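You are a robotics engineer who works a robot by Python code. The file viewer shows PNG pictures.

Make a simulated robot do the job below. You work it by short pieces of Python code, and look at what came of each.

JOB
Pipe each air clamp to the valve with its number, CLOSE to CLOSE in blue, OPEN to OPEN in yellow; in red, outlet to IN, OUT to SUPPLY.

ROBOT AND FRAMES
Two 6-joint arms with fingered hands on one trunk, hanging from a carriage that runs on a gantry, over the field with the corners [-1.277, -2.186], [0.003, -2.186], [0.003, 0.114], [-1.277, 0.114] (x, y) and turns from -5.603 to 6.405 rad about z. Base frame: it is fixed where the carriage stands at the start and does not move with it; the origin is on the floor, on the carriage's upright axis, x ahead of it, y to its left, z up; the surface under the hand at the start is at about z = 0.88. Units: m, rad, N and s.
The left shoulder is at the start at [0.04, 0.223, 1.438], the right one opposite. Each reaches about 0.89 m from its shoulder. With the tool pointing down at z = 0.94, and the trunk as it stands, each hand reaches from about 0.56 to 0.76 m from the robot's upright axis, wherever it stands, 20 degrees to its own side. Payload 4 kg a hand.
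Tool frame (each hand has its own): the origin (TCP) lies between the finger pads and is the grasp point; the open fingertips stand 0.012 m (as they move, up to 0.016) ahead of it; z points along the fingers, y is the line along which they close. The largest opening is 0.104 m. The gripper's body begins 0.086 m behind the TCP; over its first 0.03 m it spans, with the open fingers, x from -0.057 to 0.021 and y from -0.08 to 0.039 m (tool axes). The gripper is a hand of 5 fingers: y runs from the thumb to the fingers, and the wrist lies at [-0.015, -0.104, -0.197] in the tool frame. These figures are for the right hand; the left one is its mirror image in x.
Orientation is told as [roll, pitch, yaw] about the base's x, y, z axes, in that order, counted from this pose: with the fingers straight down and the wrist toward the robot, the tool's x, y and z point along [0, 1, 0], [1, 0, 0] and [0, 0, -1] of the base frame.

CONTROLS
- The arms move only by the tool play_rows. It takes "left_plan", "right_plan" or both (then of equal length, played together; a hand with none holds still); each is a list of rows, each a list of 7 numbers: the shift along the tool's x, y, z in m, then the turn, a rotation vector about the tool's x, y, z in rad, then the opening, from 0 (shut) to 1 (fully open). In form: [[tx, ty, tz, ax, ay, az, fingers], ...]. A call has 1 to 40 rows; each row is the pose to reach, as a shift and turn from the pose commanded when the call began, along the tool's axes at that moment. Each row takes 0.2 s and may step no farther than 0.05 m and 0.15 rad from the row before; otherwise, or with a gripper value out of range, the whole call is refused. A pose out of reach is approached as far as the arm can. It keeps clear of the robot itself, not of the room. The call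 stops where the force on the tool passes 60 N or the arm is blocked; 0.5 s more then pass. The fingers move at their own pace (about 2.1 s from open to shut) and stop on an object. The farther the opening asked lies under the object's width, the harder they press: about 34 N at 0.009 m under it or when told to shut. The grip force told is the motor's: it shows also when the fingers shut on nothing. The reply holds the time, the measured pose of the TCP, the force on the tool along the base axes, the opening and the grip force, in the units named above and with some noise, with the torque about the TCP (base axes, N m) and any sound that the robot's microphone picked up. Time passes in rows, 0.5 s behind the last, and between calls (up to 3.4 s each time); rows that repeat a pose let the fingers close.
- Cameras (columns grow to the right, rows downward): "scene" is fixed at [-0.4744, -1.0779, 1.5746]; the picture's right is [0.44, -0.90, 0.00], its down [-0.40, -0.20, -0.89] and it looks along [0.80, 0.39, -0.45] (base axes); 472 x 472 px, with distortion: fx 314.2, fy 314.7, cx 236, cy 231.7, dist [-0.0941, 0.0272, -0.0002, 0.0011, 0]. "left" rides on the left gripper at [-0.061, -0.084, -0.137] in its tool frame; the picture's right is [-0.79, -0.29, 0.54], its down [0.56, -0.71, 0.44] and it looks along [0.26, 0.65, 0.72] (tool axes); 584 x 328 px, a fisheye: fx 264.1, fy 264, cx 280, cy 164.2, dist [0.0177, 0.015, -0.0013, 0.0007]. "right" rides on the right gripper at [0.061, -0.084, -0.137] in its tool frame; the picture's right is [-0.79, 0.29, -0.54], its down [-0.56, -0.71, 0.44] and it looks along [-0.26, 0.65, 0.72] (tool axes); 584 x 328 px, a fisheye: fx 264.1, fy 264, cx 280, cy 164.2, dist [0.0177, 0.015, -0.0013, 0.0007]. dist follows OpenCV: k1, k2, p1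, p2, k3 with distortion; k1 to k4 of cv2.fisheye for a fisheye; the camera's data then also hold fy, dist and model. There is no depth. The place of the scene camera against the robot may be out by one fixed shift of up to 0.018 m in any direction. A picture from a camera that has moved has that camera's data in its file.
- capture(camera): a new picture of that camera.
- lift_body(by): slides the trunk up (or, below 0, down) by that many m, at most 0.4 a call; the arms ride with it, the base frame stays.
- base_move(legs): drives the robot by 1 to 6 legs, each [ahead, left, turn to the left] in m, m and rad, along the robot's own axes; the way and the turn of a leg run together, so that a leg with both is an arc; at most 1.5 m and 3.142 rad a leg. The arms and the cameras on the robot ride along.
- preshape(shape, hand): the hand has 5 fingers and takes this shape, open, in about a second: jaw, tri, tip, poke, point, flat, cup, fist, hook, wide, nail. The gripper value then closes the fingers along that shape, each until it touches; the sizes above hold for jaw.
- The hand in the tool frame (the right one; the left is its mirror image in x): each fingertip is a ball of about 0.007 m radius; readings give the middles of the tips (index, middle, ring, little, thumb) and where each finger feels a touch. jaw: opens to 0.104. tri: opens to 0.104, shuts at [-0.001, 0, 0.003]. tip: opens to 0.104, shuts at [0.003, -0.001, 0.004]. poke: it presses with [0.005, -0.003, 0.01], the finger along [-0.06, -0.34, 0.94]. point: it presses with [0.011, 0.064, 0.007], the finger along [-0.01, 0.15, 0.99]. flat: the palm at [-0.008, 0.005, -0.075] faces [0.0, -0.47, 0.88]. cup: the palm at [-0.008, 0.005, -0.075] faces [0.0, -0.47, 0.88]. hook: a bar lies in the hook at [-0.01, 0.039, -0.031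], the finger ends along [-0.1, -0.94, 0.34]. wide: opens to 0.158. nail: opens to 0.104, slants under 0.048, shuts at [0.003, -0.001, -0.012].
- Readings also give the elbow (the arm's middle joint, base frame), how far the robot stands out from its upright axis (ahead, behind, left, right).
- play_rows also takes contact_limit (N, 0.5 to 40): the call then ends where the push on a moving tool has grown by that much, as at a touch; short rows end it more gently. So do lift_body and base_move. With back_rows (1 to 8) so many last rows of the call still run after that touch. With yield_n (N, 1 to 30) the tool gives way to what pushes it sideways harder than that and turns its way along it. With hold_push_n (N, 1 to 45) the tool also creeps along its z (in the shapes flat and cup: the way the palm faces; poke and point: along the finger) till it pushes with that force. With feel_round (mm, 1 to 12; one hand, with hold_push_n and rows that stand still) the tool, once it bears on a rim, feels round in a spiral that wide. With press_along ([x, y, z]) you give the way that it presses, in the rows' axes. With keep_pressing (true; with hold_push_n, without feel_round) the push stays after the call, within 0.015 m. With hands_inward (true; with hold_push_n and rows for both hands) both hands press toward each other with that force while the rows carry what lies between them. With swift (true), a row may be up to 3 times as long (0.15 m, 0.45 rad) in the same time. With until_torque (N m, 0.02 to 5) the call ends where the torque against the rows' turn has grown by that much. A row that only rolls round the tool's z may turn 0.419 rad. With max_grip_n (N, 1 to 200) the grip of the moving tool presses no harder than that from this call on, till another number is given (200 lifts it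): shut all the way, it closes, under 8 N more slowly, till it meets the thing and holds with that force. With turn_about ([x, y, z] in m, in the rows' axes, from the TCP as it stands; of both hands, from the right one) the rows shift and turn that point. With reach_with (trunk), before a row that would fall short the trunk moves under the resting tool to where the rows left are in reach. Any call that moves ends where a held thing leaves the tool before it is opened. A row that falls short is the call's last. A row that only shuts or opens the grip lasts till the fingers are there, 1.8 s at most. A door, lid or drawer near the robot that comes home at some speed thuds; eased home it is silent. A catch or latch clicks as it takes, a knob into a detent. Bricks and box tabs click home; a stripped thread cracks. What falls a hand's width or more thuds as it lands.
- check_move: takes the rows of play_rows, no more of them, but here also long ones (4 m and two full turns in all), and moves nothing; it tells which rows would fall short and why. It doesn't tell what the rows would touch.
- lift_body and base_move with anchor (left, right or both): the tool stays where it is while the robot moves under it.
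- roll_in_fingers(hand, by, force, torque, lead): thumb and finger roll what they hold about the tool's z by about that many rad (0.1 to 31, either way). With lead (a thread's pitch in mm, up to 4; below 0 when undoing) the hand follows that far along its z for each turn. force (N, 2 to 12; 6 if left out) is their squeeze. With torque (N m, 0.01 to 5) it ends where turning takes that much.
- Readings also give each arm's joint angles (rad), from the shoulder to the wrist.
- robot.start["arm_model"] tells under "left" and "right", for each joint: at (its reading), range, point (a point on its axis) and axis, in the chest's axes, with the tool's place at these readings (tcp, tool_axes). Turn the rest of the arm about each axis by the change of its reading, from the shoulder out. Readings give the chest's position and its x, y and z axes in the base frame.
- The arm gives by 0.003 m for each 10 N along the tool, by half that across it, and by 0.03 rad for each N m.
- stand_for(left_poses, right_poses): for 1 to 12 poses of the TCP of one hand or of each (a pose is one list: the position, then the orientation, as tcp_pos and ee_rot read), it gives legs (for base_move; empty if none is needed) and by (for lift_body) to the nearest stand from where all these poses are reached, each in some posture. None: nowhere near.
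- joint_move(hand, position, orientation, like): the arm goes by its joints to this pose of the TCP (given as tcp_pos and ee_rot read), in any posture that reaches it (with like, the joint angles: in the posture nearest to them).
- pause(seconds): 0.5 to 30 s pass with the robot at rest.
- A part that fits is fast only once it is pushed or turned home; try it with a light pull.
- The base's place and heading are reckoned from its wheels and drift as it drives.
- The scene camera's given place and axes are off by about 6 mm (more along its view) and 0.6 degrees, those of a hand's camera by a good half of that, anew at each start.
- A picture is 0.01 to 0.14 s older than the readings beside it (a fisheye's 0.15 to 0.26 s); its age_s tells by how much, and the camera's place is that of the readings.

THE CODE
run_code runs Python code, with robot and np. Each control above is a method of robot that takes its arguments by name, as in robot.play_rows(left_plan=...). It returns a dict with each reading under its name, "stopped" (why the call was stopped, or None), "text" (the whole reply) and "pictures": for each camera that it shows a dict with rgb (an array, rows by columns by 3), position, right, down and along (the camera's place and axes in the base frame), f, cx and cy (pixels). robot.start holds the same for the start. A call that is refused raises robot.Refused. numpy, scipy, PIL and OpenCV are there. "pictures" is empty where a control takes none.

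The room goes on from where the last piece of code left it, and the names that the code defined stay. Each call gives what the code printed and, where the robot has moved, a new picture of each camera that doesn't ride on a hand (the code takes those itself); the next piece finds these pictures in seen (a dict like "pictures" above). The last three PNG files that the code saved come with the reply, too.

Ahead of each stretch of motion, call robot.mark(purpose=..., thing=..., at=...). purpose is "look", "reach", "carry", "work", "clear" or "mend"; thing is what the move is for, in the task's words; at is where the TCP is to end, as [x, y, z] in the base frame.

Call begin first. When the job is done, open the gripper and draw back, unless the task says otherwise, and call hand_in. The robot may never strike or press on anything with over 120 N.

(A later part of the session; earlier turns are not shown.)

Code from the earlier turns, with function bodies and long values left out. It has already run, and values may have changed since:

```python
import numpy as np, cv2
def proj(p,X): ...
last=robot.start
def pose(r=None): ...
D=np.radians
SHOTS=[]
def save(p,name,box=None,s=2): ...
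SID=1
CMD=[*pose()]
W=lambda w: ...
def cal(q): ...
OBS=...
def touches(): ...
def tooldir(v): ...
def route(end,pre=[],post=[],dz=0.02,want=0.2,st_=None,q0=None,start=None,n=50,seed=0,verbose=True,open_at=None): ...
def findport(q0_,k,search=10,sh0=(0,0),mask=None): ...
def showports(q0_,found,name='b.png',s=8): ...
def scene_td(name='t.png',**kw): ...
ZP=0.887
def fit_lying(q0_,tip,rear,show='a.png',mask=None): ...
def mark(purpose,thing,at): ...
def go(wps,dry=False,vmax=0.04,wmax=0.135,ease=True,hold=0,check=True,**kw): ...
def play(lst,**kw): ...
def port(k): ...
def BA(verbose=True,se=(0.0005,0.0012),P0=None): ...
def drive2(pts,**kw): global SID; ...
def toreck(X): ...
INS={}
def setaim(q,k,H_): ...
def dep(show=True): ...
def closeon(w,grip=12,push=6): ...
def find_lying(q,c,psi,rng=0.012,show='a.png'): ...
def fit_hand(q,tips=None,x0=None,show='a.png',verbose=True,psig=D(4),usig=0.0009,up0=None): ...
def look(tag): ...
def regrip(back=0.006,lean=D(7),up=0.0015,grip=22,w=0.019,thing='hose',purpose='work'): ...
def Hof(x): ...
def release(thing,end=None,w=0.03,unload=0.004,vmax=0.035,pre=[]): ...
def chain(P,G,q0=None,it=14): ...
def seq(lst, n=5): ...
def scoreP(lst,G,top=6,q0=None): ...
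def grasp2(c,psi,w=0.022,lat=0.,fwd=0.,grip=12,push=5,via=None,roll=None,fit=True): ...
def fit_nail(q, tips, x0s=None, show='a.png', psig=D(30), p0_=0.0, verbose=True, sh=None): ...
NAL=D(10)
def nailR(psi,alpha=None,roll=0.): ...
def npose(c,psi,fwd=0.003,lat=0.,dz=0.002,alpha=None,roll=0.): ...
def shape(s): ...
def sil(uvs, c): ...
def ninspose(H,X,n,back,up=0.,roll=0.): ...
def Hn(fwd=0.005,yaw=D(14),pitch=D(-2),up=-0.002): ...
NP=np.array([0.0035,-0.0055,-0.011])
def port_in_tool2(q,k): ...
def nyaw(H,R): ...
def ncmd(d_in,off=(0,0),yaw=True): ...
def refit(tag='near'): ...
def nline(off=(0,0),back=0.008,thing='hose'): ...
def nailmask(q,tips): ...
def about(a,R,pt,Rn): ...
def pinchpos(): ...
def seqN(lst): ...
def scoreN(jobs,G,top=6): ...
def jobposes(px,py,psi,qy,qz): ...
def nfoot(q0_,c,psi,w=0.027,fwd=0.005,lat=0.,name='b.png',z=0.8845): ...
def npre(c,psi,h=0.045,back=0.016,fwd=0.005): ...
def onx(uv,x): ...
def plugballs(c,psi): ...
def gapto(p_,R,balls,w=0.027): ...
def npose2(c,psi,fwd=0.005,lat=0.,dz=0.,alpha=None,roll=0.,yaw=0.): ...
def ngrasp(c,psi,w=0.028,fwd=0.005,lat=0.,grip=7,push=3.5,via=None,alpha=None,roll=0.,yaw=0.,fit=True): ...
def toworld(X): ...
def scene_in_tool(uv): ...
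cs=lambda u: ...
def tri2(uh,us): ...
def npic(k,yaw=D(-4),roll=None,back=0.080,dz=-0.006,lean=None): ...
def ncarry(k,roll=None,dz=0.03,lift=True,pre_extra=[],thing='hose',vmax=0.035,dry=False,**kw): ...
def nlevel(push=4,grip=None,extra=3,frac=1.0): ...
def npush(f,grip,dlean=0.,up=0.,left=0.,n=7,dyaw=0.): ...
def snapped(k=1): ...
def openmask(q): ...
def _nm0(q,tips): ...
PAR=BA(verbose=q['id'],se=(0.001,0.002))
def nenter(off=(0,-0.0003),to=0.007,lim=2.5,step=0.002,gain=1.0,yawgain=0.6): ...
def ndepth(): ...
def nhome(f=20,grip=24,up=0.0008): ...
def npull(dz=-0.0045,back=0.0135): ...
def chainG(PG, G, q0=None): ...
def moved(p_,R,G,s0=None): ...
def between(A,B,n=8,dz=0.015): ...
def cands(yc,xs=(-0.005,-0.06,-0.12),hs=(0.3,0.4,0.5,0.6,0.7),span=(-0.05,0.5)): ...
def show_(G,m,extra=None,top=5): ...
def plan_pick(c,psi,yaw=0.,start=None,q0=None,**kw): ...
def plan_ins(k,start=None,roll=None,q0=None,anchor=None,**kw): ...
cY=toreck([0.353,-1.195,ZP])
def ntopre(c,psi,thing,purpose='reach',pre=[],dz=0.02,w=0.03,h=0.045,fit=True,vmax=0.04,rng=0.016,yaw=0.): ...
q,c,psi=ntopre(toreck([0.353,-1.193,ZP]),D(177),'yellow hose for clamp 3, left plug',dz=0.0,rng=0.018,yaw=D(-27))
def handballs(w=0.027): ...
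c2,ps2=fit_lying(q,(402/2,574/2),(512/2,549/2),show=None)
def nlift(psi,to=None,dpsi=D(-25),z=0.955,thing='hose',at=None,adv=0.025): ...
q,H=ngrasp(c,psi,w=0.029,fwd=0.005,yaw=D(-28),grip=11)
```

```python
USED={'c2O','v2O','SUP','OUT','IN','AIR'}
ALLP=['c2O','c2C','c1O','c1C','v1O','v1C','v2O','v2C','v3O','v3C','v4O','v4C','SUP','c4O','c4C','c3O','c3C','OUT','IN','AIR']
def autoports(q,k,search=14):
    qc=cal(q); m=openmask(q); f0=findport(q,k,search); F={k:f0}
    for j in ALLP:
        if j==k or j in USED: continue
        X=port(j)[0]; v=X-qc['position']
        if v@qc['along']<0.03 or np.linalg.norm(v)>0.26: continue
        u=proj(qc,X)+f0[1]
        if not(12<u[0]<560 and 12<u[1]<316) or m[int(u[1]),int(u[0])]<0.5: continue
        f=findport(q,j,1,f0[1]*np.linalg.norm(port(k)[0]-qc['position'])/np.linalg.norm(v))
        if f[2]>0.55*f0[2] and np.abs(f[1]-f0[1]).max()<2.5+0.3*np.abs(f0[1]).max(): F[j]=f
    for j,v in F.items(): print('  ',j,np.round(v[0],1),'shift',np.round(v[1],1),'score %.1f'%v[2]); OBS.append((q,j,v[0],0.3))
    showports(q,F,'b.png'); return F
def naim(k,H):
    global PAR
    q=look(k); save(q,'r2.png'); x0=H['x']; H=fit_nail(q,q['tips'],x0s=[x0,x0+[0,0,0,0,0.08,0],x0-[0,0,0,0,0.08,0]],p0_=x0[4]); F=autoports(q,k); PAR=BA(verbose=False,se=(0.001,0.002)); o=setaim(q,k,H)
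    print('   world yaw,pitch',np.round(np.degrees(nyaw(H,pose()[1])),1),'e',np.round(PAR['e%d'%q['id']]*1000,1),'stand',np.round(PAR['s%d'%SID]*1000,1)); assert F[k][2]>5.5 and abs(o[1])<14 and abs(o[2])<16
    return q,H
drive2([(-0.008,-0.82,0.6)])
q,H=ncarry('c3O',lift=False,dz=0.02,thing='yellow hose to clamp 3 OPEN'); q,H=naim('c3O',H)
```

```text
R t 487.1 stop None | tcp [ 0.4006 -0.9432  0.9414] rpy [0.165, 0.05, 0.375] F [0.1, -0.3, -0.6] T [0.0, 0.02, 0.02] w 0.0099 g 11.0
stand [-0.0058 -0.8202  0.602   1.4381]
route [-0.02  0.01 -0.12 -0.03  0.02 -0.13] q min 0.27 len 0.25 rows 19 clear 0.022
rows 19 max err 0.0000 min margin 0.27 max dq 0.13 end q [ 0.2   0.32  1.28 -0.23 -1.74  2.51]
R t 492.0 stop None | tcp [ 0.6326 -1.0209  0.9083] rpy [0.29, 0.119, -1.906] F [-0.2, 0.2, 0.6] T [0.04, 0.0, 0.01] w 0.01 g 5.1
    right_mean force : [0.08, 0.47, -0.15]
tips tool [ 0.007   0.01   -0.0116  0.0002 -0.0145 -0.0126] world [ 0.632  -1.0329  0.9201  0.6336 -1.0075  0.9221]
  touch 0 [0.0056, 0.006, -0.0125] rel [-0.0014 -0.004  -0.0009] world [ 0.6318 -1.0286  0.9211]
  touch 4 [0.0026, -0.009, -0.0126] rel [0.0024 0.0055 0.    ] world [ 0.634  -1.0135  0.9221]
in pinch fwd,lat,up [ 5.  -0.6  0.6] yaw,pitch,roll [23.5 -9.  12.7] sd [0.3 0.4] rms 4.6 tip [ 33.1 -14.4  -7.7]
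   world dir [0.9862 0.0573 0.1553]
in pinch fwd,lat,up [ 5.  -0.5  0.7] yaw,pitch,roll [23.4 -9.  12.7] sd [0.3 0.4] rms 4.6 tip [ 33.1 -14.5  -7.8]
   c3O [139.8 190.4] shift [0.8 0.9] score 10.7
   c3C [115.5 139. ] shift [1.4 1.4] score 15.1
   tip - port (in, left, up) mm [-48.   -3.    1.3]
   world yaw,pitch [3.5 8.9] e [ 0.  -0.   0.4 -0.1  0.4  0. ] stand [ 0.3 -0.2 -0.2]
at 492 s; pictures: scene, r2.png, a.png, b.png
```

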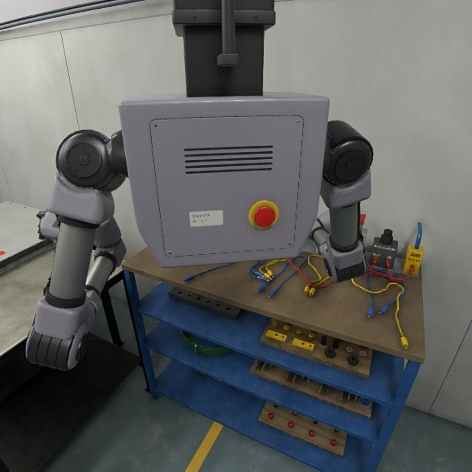

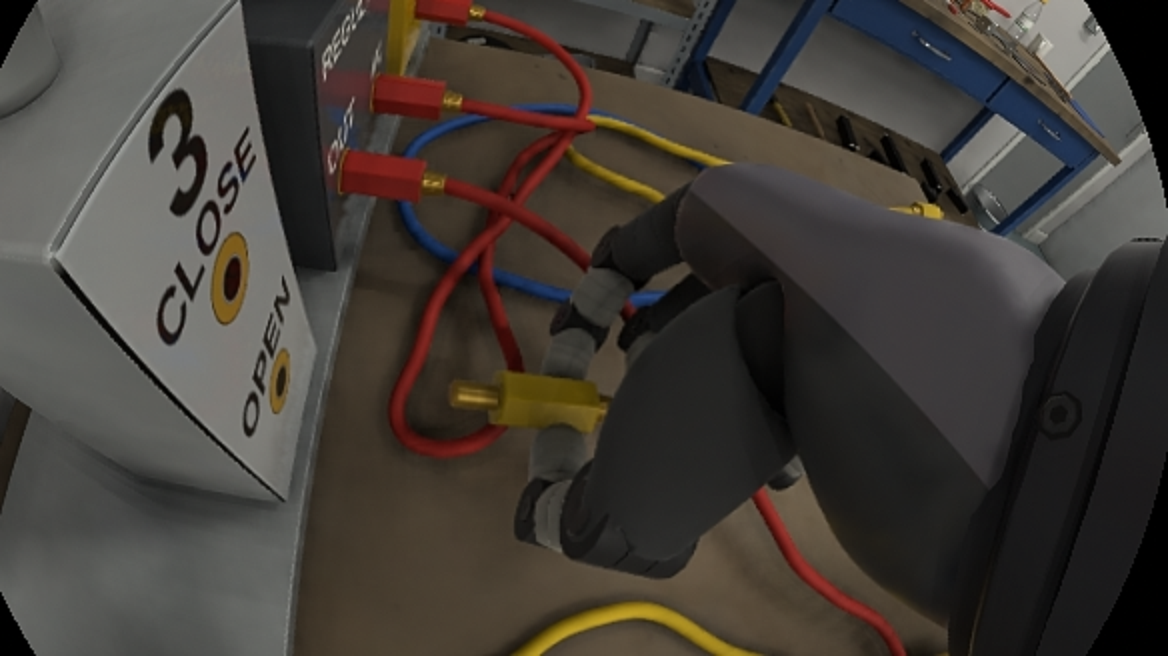

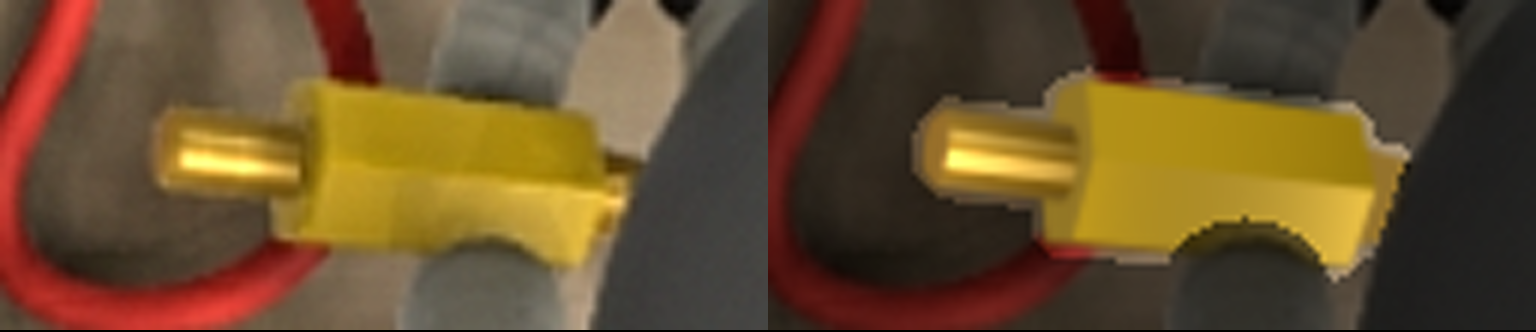

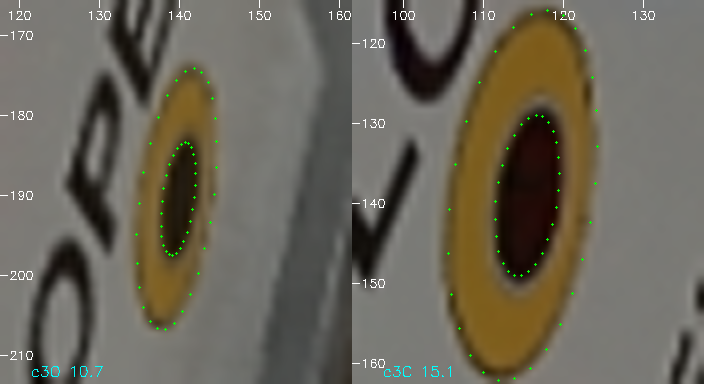

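```python
def nhome(f=21,grip=26,up=0.0008,dyaw=D(-3)):
    npush(f,grip,up=up,dyaw=dyaw,n=8); ndepth()
    if not snapped():
        Fm=np.array(last['right_mean force']); Tz=last['right_torque'][2]
        npush(f+1,grip+1,up=float(np.clip(Fm@INS['z']*0.0006+0.0004,-0.002,0.003)),left=float(np.clip(Fm@INS['l']*0.0006,-0.002,0.002)),dyaw=D(-5) if Tz<-0.09 else 0.,n=7); ndepth()
    if snapped():
        npull(); ok=np.array(last['right_ft_force'])@INS['n']>2.5
        if ok: USED.add(INS['k'])
        return ok
    return False
def ninsert(thing,off=(0,-0.0004),back=0.010,dlean=D(-3),dyaw=D(-3)):
    q,H=nline(off=off,back=back,thing=thing); o=dep(False)
    if max(abs(o[1]),abs(o[2]))>3.5 or o[0]>-3: print('check the line-up'); return False
    o=nenter(off=off); pinchpos()
    if o[0]<1.8: print('stopped early'); return False
    nlevel(grip=9,extra=2); d=ndepth()
    if d<2.8: print('shallow'); return False
    npush(11,16,dlean=dlean,dyaw=dyaw,up=0.001,n=6); d2=ndepth()
    if d2<6.5: print('no advance'); return False
    return nhome()
ok=ninsert('yellow hose plug into clamp 3 OPEN'); print(ok)
```

```text
R t 493.2 stop None | tcp [ 0.6707 -1.0166  0.9076] rpy [0.288, 0.118, -1.965] F [0.3, -0.6, -0.2] T [-0.01, -0.01, -0.02] w 0.01 g 5.1
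in pinch fwd,lat,up [ 5.6 -0.   1.5] yaw,pitch,roll [23.9 -8.2 13.7] sd [0.2 0.4] rms 4.7 tip [ 33.5 -15.4  -9. ]
   world yaw,pitch [0.6 9.6]
   tip - port (in, left, up) mm [-9.5  1.3  0.8]
R t 495.7 stop stopped in row 9 (right hand): the force on the tool changed by as much as was asked; the commanded pose now lies on the row's line, as far along as the tool got | tcp [ 0.6843 -1.016   0.9059] rpy [0.293, 0.12, -1.971] F [0.0, 1.2, 0.8] T [-0.01, 0.0, -0.03] w 0.0084 g 6.6
    stopped in row 9 (right hand) : the force on the tool changed by as much as was asked; the commanded pose now lies on the row's line, as far along as the tool got
   tip - port (in, left, up) mm [ 4.7 -0.3 -0.3]
   pinch - port: by TCP [-31.    2.8  -6.9] by joints [-28.3   0.7  -7.4] tips x [ 6.5 -1.6]
   rise 5.8 side -0.6
R t 497.0 stop None | tcp [ 0.6856 -1.018   0.9104] rpy [0.288, 0.119, -1.972] F [-3.1, 0.8, -1.2] T [0.01, -0.03, 0.02] w 0.0086 g 8.8
    right_mean force : [-2.97, 0.78, -0.54]
   pinch - port: by TCP [-29.9   0.8  -2.5] by joints [-27.1  -0.4  -2.9] tips x [ 6.5 -2.1]
   depth ~5.1 mm at 3.1 N
R t 498.5 stop None | tcp [ 0.6894 -1.0176  0.9121] rpy [0.245, 0.098, -2.026] F [-7.4, -0.3, -1.3] T [-0.01, -0.08, 0.0] w 0.0074 g 16.2
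    right_mean force : [-6.0, 0.45, -0.77]
   pinch - port: by TCP [-26.3   0.9  -0.7] by joints [-22.2  -0.1  -1.9] tips x [ 6.5 -3.4]
   depth ~9.1 mm at 7.4 N
R t 500.4 stop None | tcp [ 0.6995 -1.0176  0.91  ] rpy [0.24, 0.094, -2.083] F [-13.4, 1.3, -0.1] T [-0.01, -0.21, -0.07] w 0.0058 g 26.3
    right_mean force : [-16.25, 1.86, 0.15]
    heard : snap
   pinch - port: by TCP [-17.3   1.4  -2.3] by joints [-13.9   0.9  -1.3] tips x [ 6.9 -5.9]
   depth ~16.1 mm at 13.4 N
R t 501.6 stop None | tcp [ 0.6959 -1.017   0.9099] rpy [0.244, 0.1, -2.079] F [5.3, 1.7, -0.5] T [0.0, 0.05, -0.01] w 0.0054 g 26.1
    right_mean force : [4.66, 0.74, 0.29]
   pinch - port: by TCP [-19.6   2.3  -2.5] by joints [-19.4   0.   -3.6] tips x [ 6.9 -4. ]
True
at 502 s; pictures: scene, r2.png, a.png
```

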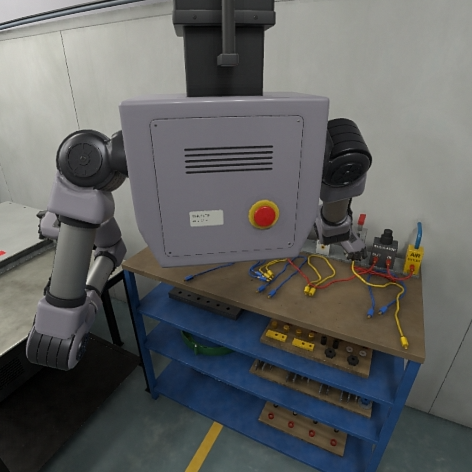

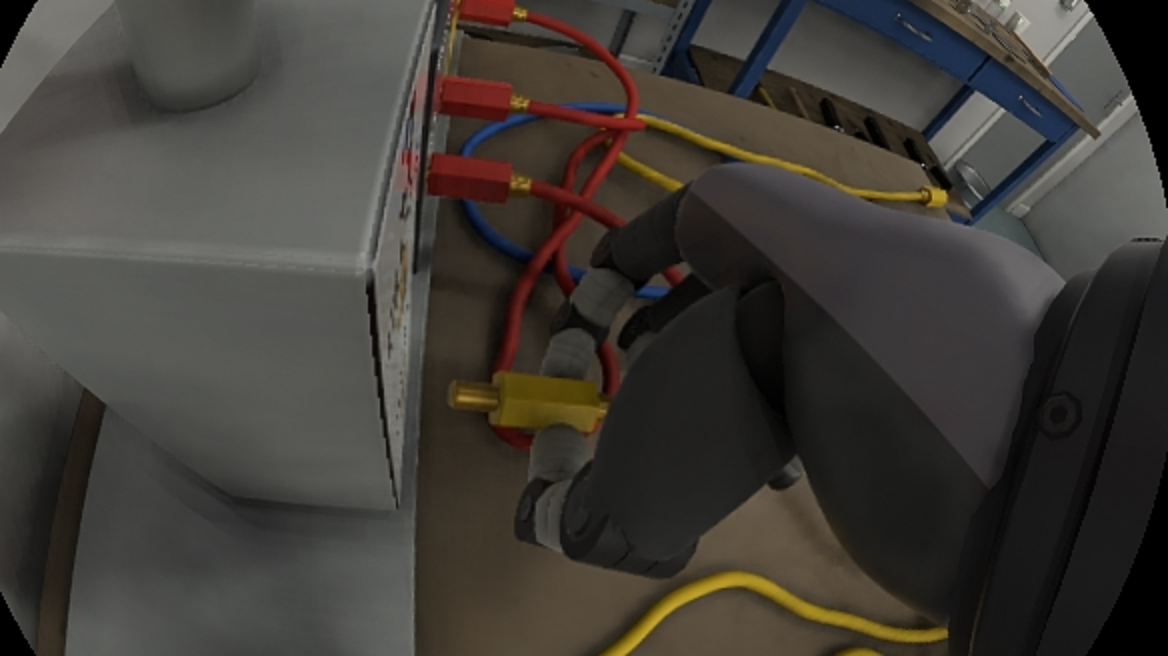

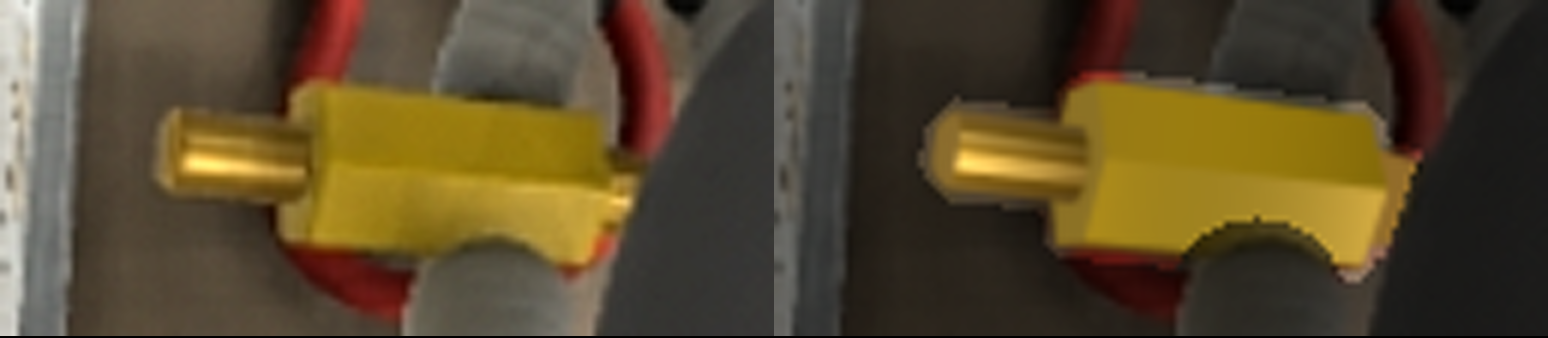

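```python
e=(np.array([0.54,-1.04,0.99]),nailR(D(45),D(12),0),W(0.03))
q=release('yellow hose in clamp 3 OPEN',e,unload=0.004)
qc=scene_td('t.png',x0=0.25,x1=0.8,y0=-0.55,y1=-1.35,res=0.0007)
```

```text
rows 13 max err 0.0000 min margin 0.14 max dq 0.25 end q [-0.35  0.55  2.06 -0.11 -1.66  1.92]
R t 505.0 stop None | tcp [ 0.5448 -1.0418  0.9927] rpy [0.215, 0.052, -1.057] F [-0.4, -0.7, -0.3] T [0.01, -0.01, -0.04] w 0.0302 g 0.2
at 505 s; pictures: scene, r2.png, t.png
```

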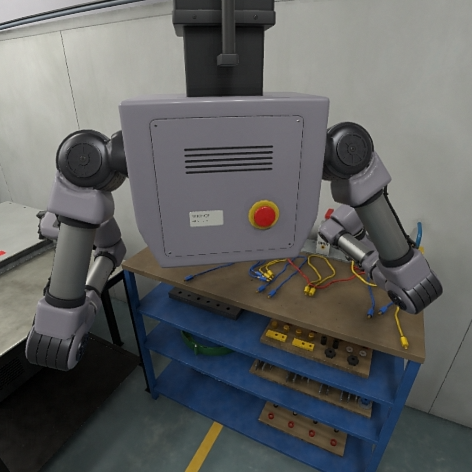

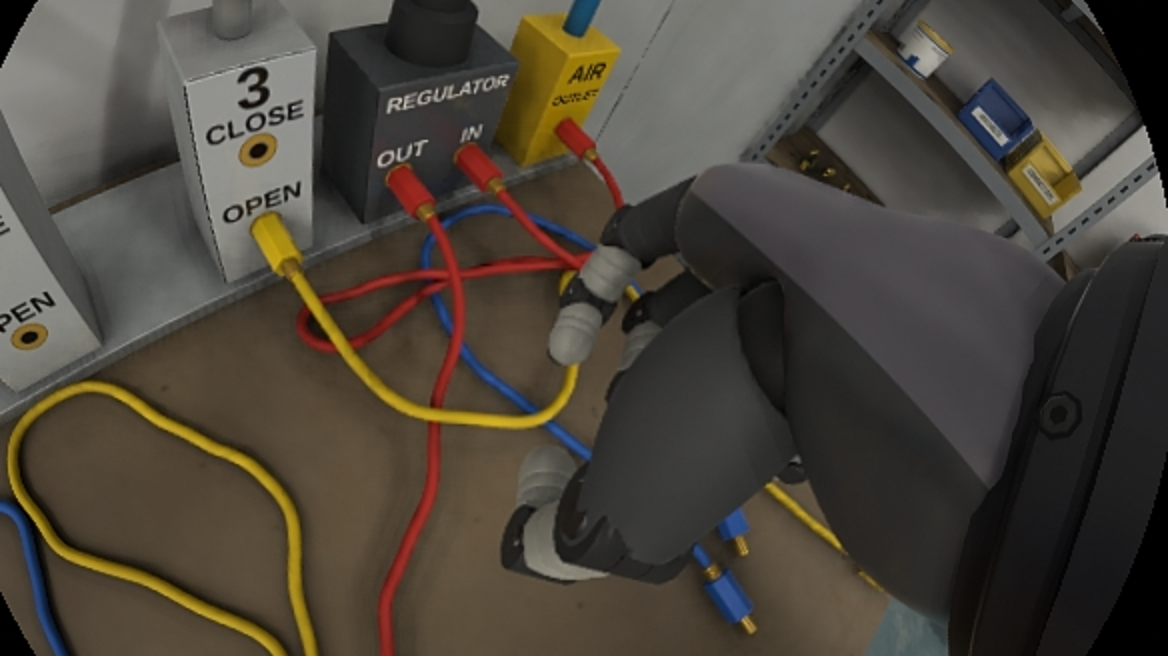

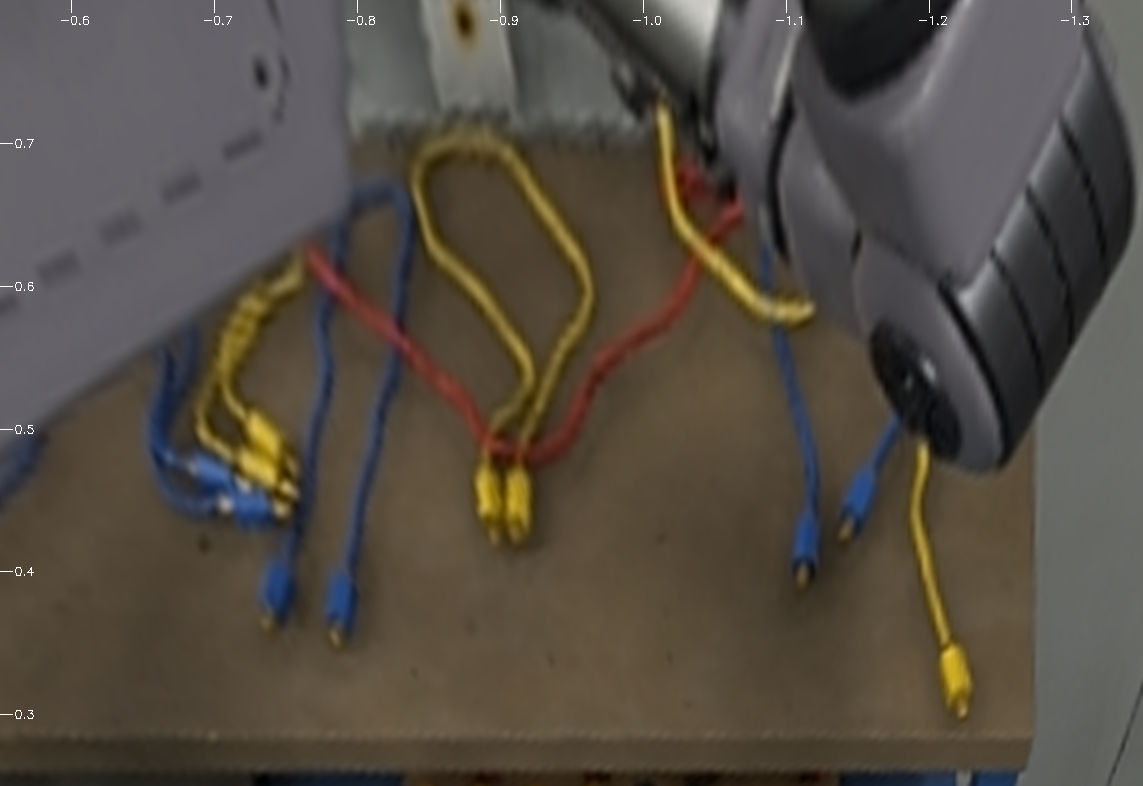

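```python
cY=toreck([0.327,-1.218,ZP]); g=plan_pick(cY,D(194),D(-10))
```

```text
[-0.06   -0.9527  0.3     1.438 ] q 0.33 sc 0.24
   [-0.12   -0.9177  0.3     1.438 ] q 0.34 sc 0.24
   [-0.12   -0.9877  0.4     1.438 ] q 0.34 sc 0.24
   [-0.06   -1.0227  0.4     1.438 ] q 0.34 sc 0.23
   [-0.06   -1.0577  0.5     1.438 ] q 0.32 sc 0.23
   here -2.14
at 505 s; pictures: none, as the robot has not moved
```

```python
mark('reach','yellow hose of clamp 3, other plug',cY); drive2([(-0.06,-1.06,0.5)])
q,c,psi=ntopre(toreck([0.327,-1.218,ZP]),D(194),'yellow hose of clamp 3, other plug',dz=0.0,rng=0.016,yaw=D(-8))
```

```text
R t 507.1 stop None | tcp [ 0.4677 -1.3323  0.9922] rpy [0.214, 0.053, -1.155] F [0.4, -0.4, 0.2] T [0.01, -0.01, 0.0] w 0.0302 g 0.0
stand [-0.0618 -1.0597  0.503   1.438 ]
route [0. 0. 0. 0. 0. 0.] q min 0.24 len 0.18 rows 21 clear 0.226
rows 20 max err 0.0000 min margin 0.37 max dq 0.23 end q [-0.47  0.78  2.05  1.18 -1.06 -0.66]
R t 512.0 stop None | tcp [ 0.3491 -1.2122  0.9241] rpy [0.171, 0.044, 1.399] F [-0.4, -0.1, -0.4] T [0.0, 0.03, 0.04] w 0.0302 g 0.0
    right_mean force : [0.06, 0.07, 0.15]
lying [ 0.326  -1.2185] dz -0.1 psi,pitch,roll [194.3  -0.1  27.8] rms 5.2
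at 512 s; pictures: scene, r2.png, a.png, b.png
```

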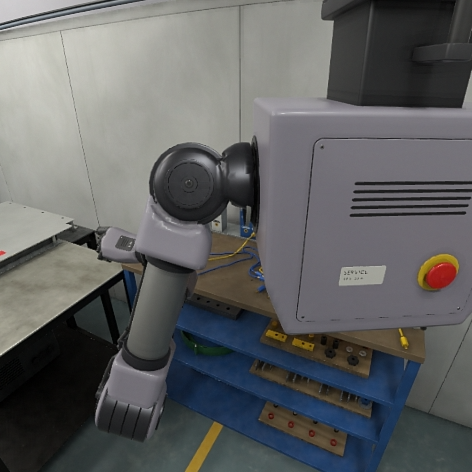

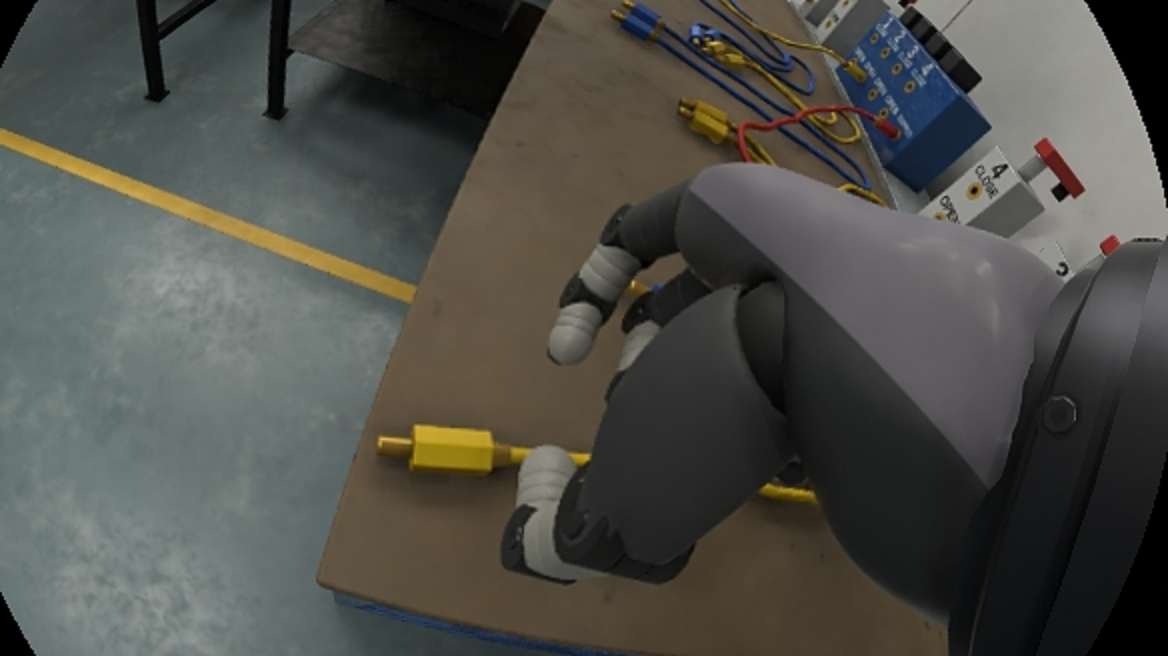

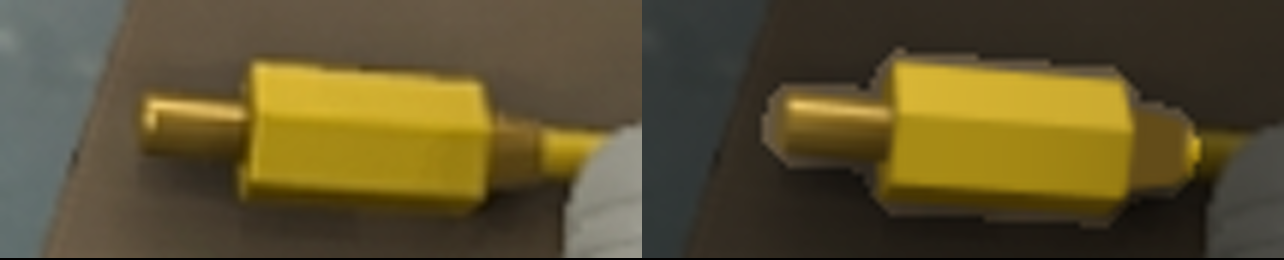

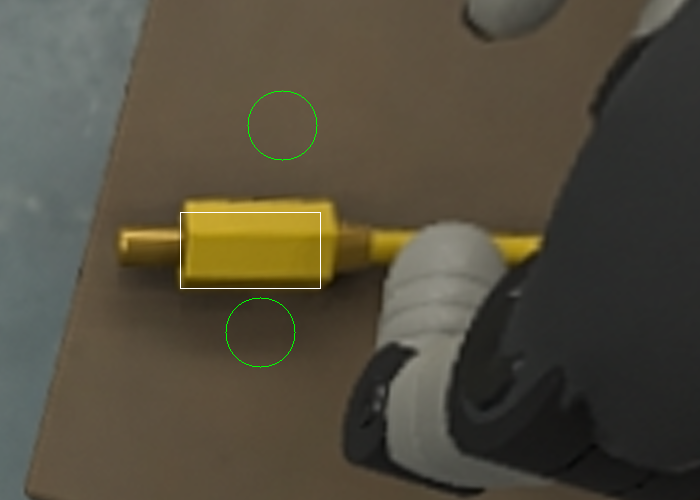

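```python
q,H=ngrasp(c,psi,w=0.027,fwd=0.0075,yaw=D(-8),grip=11)
assert last['right_width']>0.006 and H['x'][2]>-0.002
nlift(psi-D(8),to=(0.40,-1.20),dpsi=D(-50),z=0.975,thing='yellow hose to valve 3 OPEN',at=npic('v3O')[0]); g=plan_ins('v3O',roll=D(13),anchor=np.array([0.66,-1.016]))
```

```text
rows 5 max err 0.0000 min margin 0.47 max dq 0.05 end q [-0.44  0.63  1.93  1.11 -1.09 -0.8 ]
R t 513.3 stop None | tcp [ 0.3337 -1.2122  0.8759] rpy [0.17, 0.043, 1.408] F [-0.1, 0.3, 0.1] T [-0.01, 0.01, 0.0] w 0.028 g 0.0
tips tool [ 0.0073  0.0199 -0.0121  0.0009 -0.0218 -0.0126] world [ 0.3319 -1.1912  0.8882  0.3315 -1.2334  0.8894]
R t 515.4 stop None | tcp [ 0.3341 -1.212   0.8732] rpy [0.17, 0.043, 1.408] F [-0.4, -1.0, 1.9] T [0.01, 0.0, 0.01] w 0.0137 g 4.9
    right_mean force : [-0.18, 0.32, 2.38]
R t 516.5 stop None | tcp [ 0.3345 -1.212   0.8737] rpy [0.17, 0.043, 1.408] F [0.1, 0.7, 2.0] T [0.0, 0.04, 0.02] w 0.0128 g 4.8
    right_mean force : [-0.13, -0.57, 2.07]
tips tool [ 0.0076  0.0104 -0.0138  0.0017 -0.0148 -0.0141] world [ 0.3312 -1.2003  0.8881  0.3329 -1.2261  0.8885]
  touch 0 [0.0043, 0.0093, -0.0118] rel [-0.0033 -0.0011  0.002 ] world [ 0.3339 -1.2019  0.8856]
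  touch 4 [0.0014, -0.0103, -0.0116] rel [-0.0003  0.0045  0.0025] world [ 0.3335 -1.2218  0.8858]
in pinch fwd,lat,up [ 6.7 -0.5 -1.1] yaw,pitch,roll [ 19.1 -12.6  17.7] sd [0.2 0.3] rms 5.4 tip [ 35.8 -12.4  -5.5]
rows 10 max err 0.0000 min margin 0.33 max dq 0.20 end q [-0.51  0.64  2.17  0.49 -0.95  0.4 ]
R t 519.0 stop None | tcp [ 0.4048 -1.1985  0.963 ] rpy [0.164, 0.052, 0.529] F [0.6, 0.2, -0.6] T [-0.01, 0.01, -0.01] w 0.0111 g 5.0
tips tool [ 0.0068  0.0102 -0.0117  0.0012 -0.0148 -0.0128] world [ 0.4117 -1.1889  0.9751  0.3931 -1.2064  0.9766]
  touch 0 [0.0044, 0.0064, -0.0127] rel [-0.0024 -0.0038 -0.001 ] world [ 0.4098 -1.193   0.9759]
  touch 4 [0.0027, -0.0098, -0.0109] rel [0.0015 0.005  0.0019] world [ 0.3964 -1.2024  0.9747]
   [-0.005 -0.631  0.7    1.438] q 0.25 sc 0.10
   [-0.005 -0.561  0.6    1.438] q 0.27 sc 0.09
   [-0.005 -0.596  0.6    1.438] q 0.22 sc 0.07
   [-0.005 -0.526  0.506  1.438] q 0.22 sc 0.05
   [-0.005 -0.526  0.5    1.438] q 0.21 sc 0.05
   here -1.36
at 519 s; pictures: scene, r2.png, a.png
```

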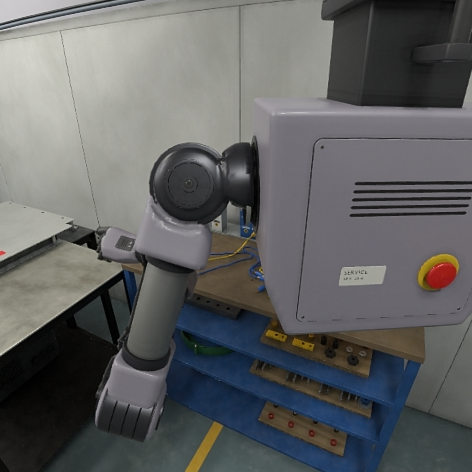

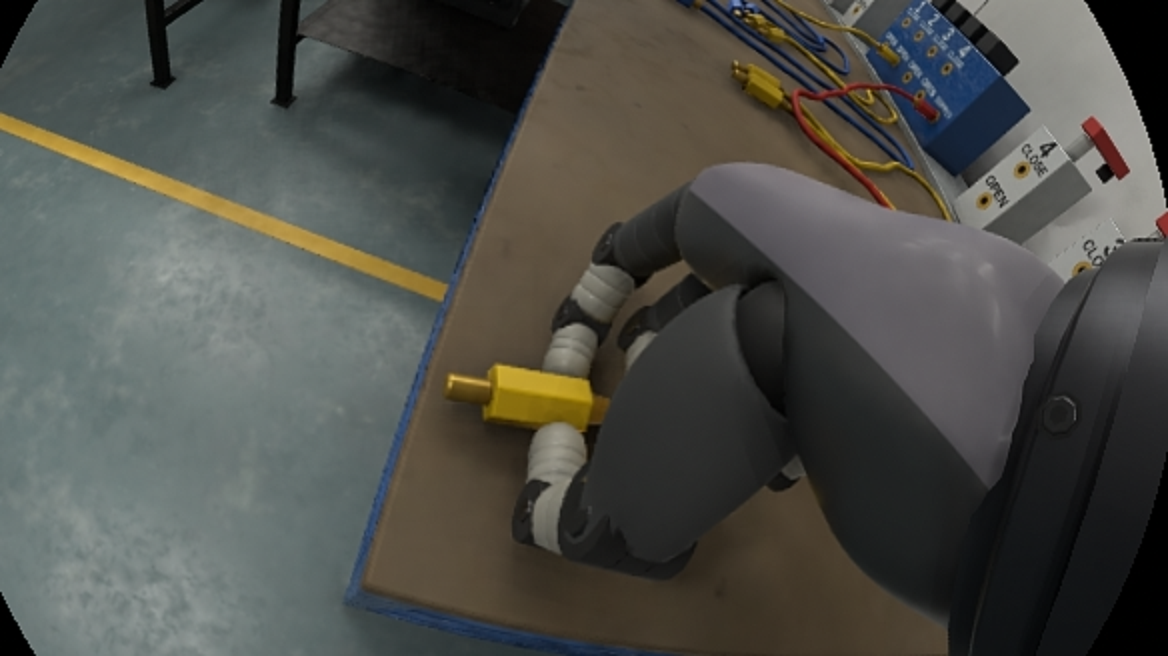

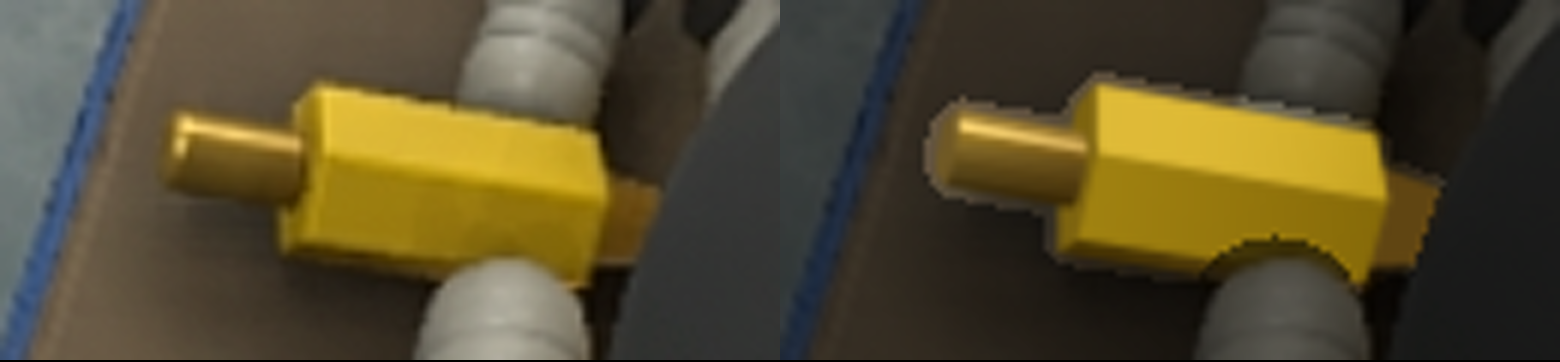

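```python
print([np.round(s['position'],3) for s in SHOTS if s['tag']=='p'][-2:])
def ngrasp(c,psi,w=0.028,fwd=0.007,lat=0.,grip=11,push=3.5,via=None,alpha=None,roll=0.,yaw=0.,fit=True):
    g,Rg=npose2(c,psi,fwd,lat,0.0,alpha,roll,yaw); off=CMD[0]-pose()[0]; off[2]=0; g=g+off*0.5
    go((via or [])+[(g+[0,0,0.016],Rg,W(w+0.001)),(g,Rg,W(w))],vmax=0.02,wmax=0.12)
    a=CMD[0].copy(); R=CMD[1].copy(); touches()
    play([(a,R,W(w))]*2+[(a,R,0.0)]*5,max_grip_n=grip,hold_push_n=push,press_along=tooldir([0,0,-1]))
    if last['right_grip_force']<2.4: play([(CMD[0].copy(),CMD[1].copy(),0.0)]*3)
    touches(); q=look('shut'); save(q,'r2.png'); return q,(fit_nail(q,q['tips'],p0_=-(NAL if alpha is None else alpha)) if fit else None)
drive2([(-0.009,-0.56,0.6)]); assert last['right_width']>0.004
q,H=ncarry('v3O',roll=D(15),lift=False,dz=0.015,thing='yellow hose to valve 3 OPEN'); q,H=naim('v3O',H)
```

```text
[array([ 0.732, -1.116,  1.076]), array([ 0.748, -1.121,  1.074])]
R t 522.9 stop None | tcp [ 0.4752 -0.651   0.9637] rpy [0.164, 0.053, 0.621] F [-0.1, 0.4, 0.4] T [0.0, -0.01, -0.03] w 0.0104 g 5.5
stand [-0.0049 -0.5563  0.596   1.4387]
route [-0.04 -0.   -0.25 -0.04 -0.01 -0.15] q min 0.29 len 0.17 rows 21 clear 0.026
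rows 20 max err 0.0000 min margin 0.29 max dq 0.13 end q [ 0.31  0.15  1.27 -0.2  -1.72  2.56]
R t 527.8 stop None | tcp [ 0.6308 -0.6312  0.9057] rpy [0.233, 0.336, -1.916] F [0.4, -0.1, -0.9] T [0.01, 0.01, 0.0] w 0.0101 g 5.2
    right_mean force : [0.2, -0.42, -0.27]
tips tool [ 0.0065  0.0102 -0.012   0.0007 -0.0153 -0.0131] world [ 0.6294 -0.6456  0.9148  0.632  -0.6208  0.9229]
  touch 0 [0.0055, 0.0069, -0.0127] rel [-0.001  -0.0033 -0.0007] world [ 0.6294 -0.6424  0.9163]
  touch 4 [0.0019, -0.0097, -0.013] rel [0.0012 0.0056 0.0001] world [ 0.6314 -0.6263  0.9213]
in pinch fwd,lat,up [ 5.9 -0.7 -1.2] yaw,pitch,roll [20.8 -6.8 67.8] sd [0.2 0.3] rms 5.8 tip [ 34.4 -13.5  -7.5]
   world dir [ 0.977  -0.0333  0.2105]
in pinch fwd,lat,up [ 7.  -0.9 -1.1] yaw,pitch,roll [ 24.5 -15.   69.6] sd [0.2 0.3] rms 8.2 tip [ 33.7 -15.4  -2.6]
   v3O [135.7 189.2] shift [-0.6  1.2] score 14.5
   v2C [ 80.5 298. ] shift [-0.4  1.5] score 16.4
   v3C [ 99.5 163.5] shift [-0.6  2.1] score 18.0
   v4O [154.3 108.1] shift [-0.6  1.4] score 12.1
   v4C [134.5  55.9] shift [-0.7  2.1] score 16.8
   tip - port (in, left, up) mm [-48.   -1.4  -4.8]
   world yaw,pitch [3.7 4.9] e [-0.  -0.   0.5  0.1  0.3  0. ] stand [-0.1 -2.2  1.4]
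at 532 s; pictures: scene, r2.png, a.png, b.png
```

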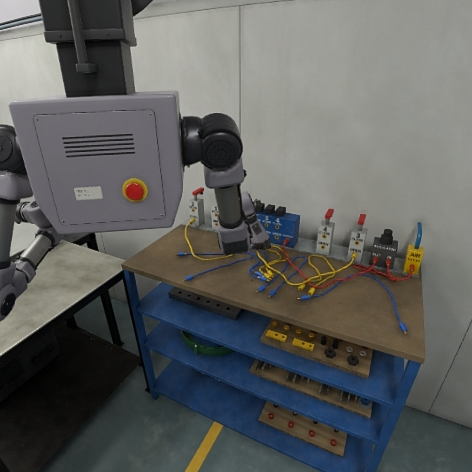

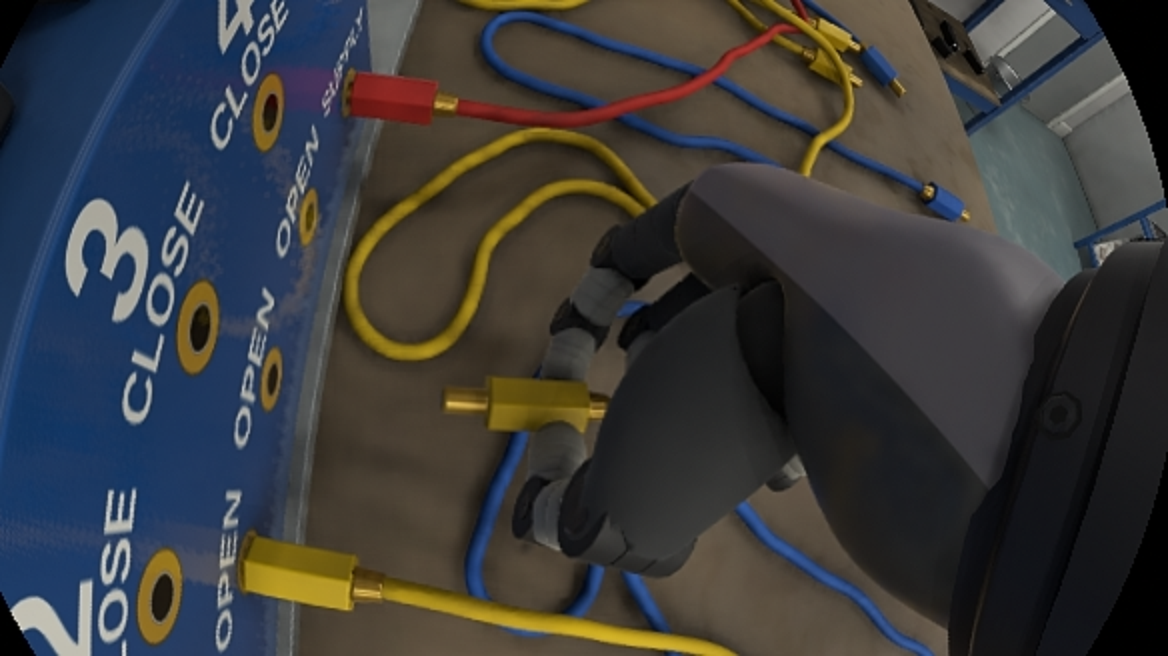

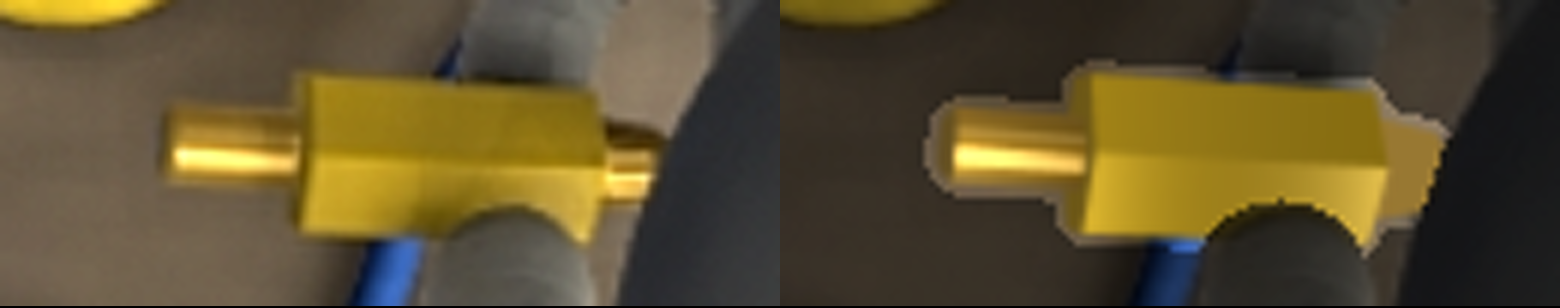

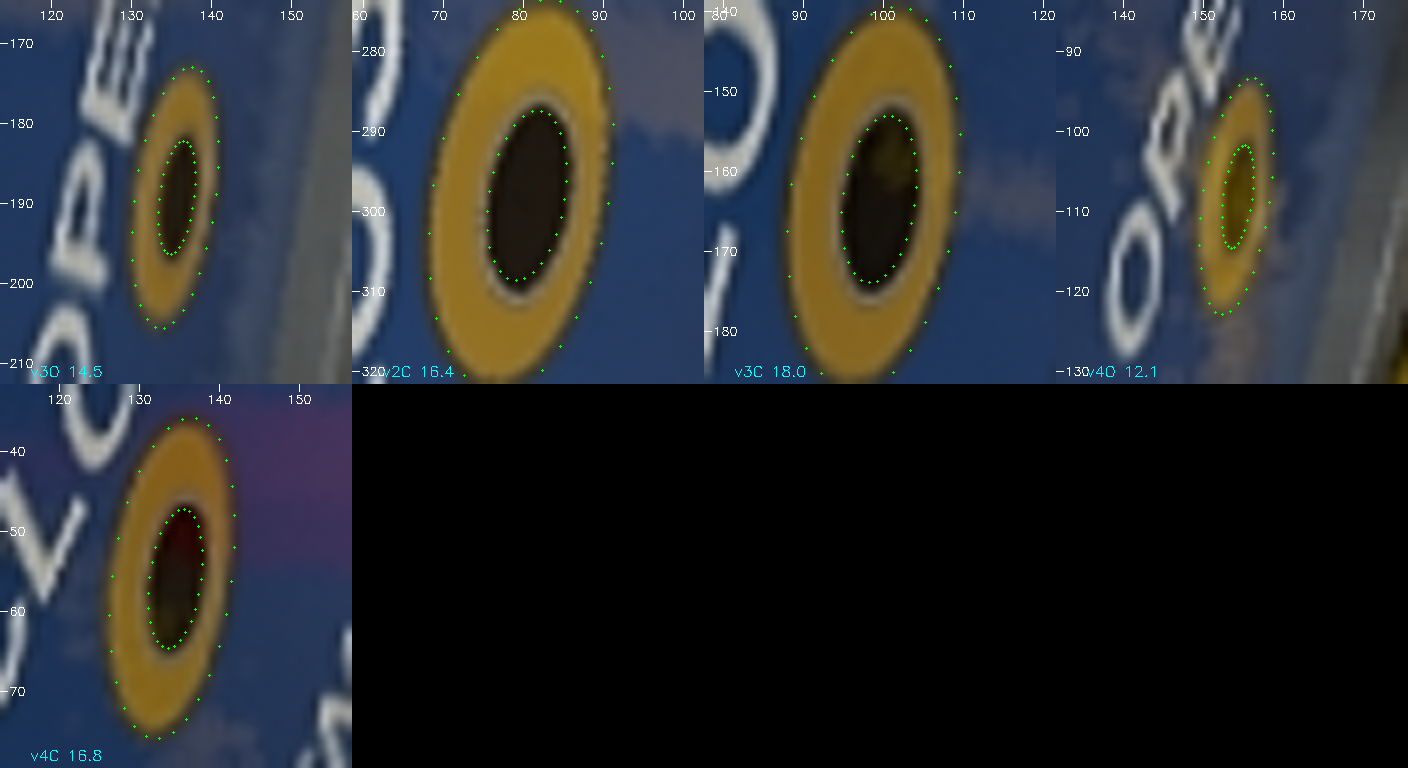

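```python
ok=ninsert('yellow hose plug into valve 3 OPEN',dlean=D(-2),dyaw=D(-1)); print(ok)
```

```text
R t 533.6 stop None | tcp [ 0.6685 -0.6274  0.911 ] rpy [0.234, 0.336, -1.979] F [0.0, 0.1, -0.4] T [-0.01, 0.01, 0.01] w 0.0103 g 4.4
in pinch fwd,lat,up [ 7.1 -0.3 -0.1] yaw,pitch,roll [ 27.5 -17.8  70.9] sd [0.2 0.3] rms 8.3 tip [ 32.7 -17.3  -2. ]
   world yaw,pitch [3.4 2.8]
   tip - port (in, left, up) mm [-11.    2.8  -0.4]
R t 540.2 stop stopped in row 10 (right hand): the force on the tool changed by as much as was asked; the commanded pose now lies on the row's line, as far along as the tool got | tcp [ 0.682  -0.6313  0.9096] rpy [0.234, 0.335, -2.012] F [0.4, -0.3, 0.1] T [0.02, 0.01, 0.01] w 0.0097 g 7.2
    stopped in row 10 (right hand) : the force on the tool changed by as much as was asked; the commanded pose now lies on the row's line, as far along as the tool got
   tip - port (in, left, up) mm [ 4.7 -1.7 -0.2]
   pinch - port: by TCP [-30.5  -3.   -4.2] by joints [-30.6  -2.7  -2. ] tips x [ 6.5 -0.8]
   rise 2.1 side 2.8
R t 541.3 stop None | tcp [ 0.6836 -0.629   0.9124] rpy [0.231, 0.334, -2.013] F [-3.5, -0.4, 0.1] T [0.0, -0.04, -0.03] w 0.0096 g 9.4
    right_mean force : [-3.5, -0.83, -0.69]
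   pinch - port: by TCP [-29.3  -0.9  -1.3] by joints [-30.2  -0.7  -0.4] tips x [ 6.5 -1.3]
   depth ~3.4 mm at 3.5 N
R t 543.0 stop None | tcp [ 0.6889 -0.629   0.9121] rpy [0.197, 0.321, -2.047] F [-7.5, -1.4, -0.8] T [0.01, -0.09, -0.02] w 0.0089 g 16.0
    right_mean force : [-6.59, -1.77, -0.31]
   pinch - port: by TCP [-24.1  -1.1  -1.6] by joints [-24.4  -1.4   0. ] tips x [ 6.5 -1.9]
   depth ~8.5 mm at 7.5 N
R t 544.9 stop None | tcp [ 0.6942 -0.6293  0.911 ] rpy [0.187, 0.314, -2.105] F [-19.2, -1.2, 2.1] T [-0.02, -0.24, -0.08] w 0.0079 g 25.7
    right_mean force : [-16.8, -1.18, 0.56]
   pinch - port: by TCP [-21.3  -1.8  -2.4] by joints [-19.2  -2.    0.1] tips x [ 6.5 -5.4]
   depth ~11.2 mm at 19.2 N
R t 546.5 stop None | tcp [ 0.6966 -0.6296  0.9113] rpy [0.188, 0.315, -2.107] F [-22.1, 0.7, 0.5] T [-0.01, -0.26, -0.14] w 0.0075 g 27.1
    right_mean force : [-20.28, 0.07, 1.15]
   pinch - port: by TCP [-19.6  -1.6  -2.8] by joints [-17.3  -1.9  -0.5] tips x [ 6.5 -7.3]
   depth ~12.5 mm at 22.1 N
False
at 547 s; pictures: scene, r2.png, a.png
```

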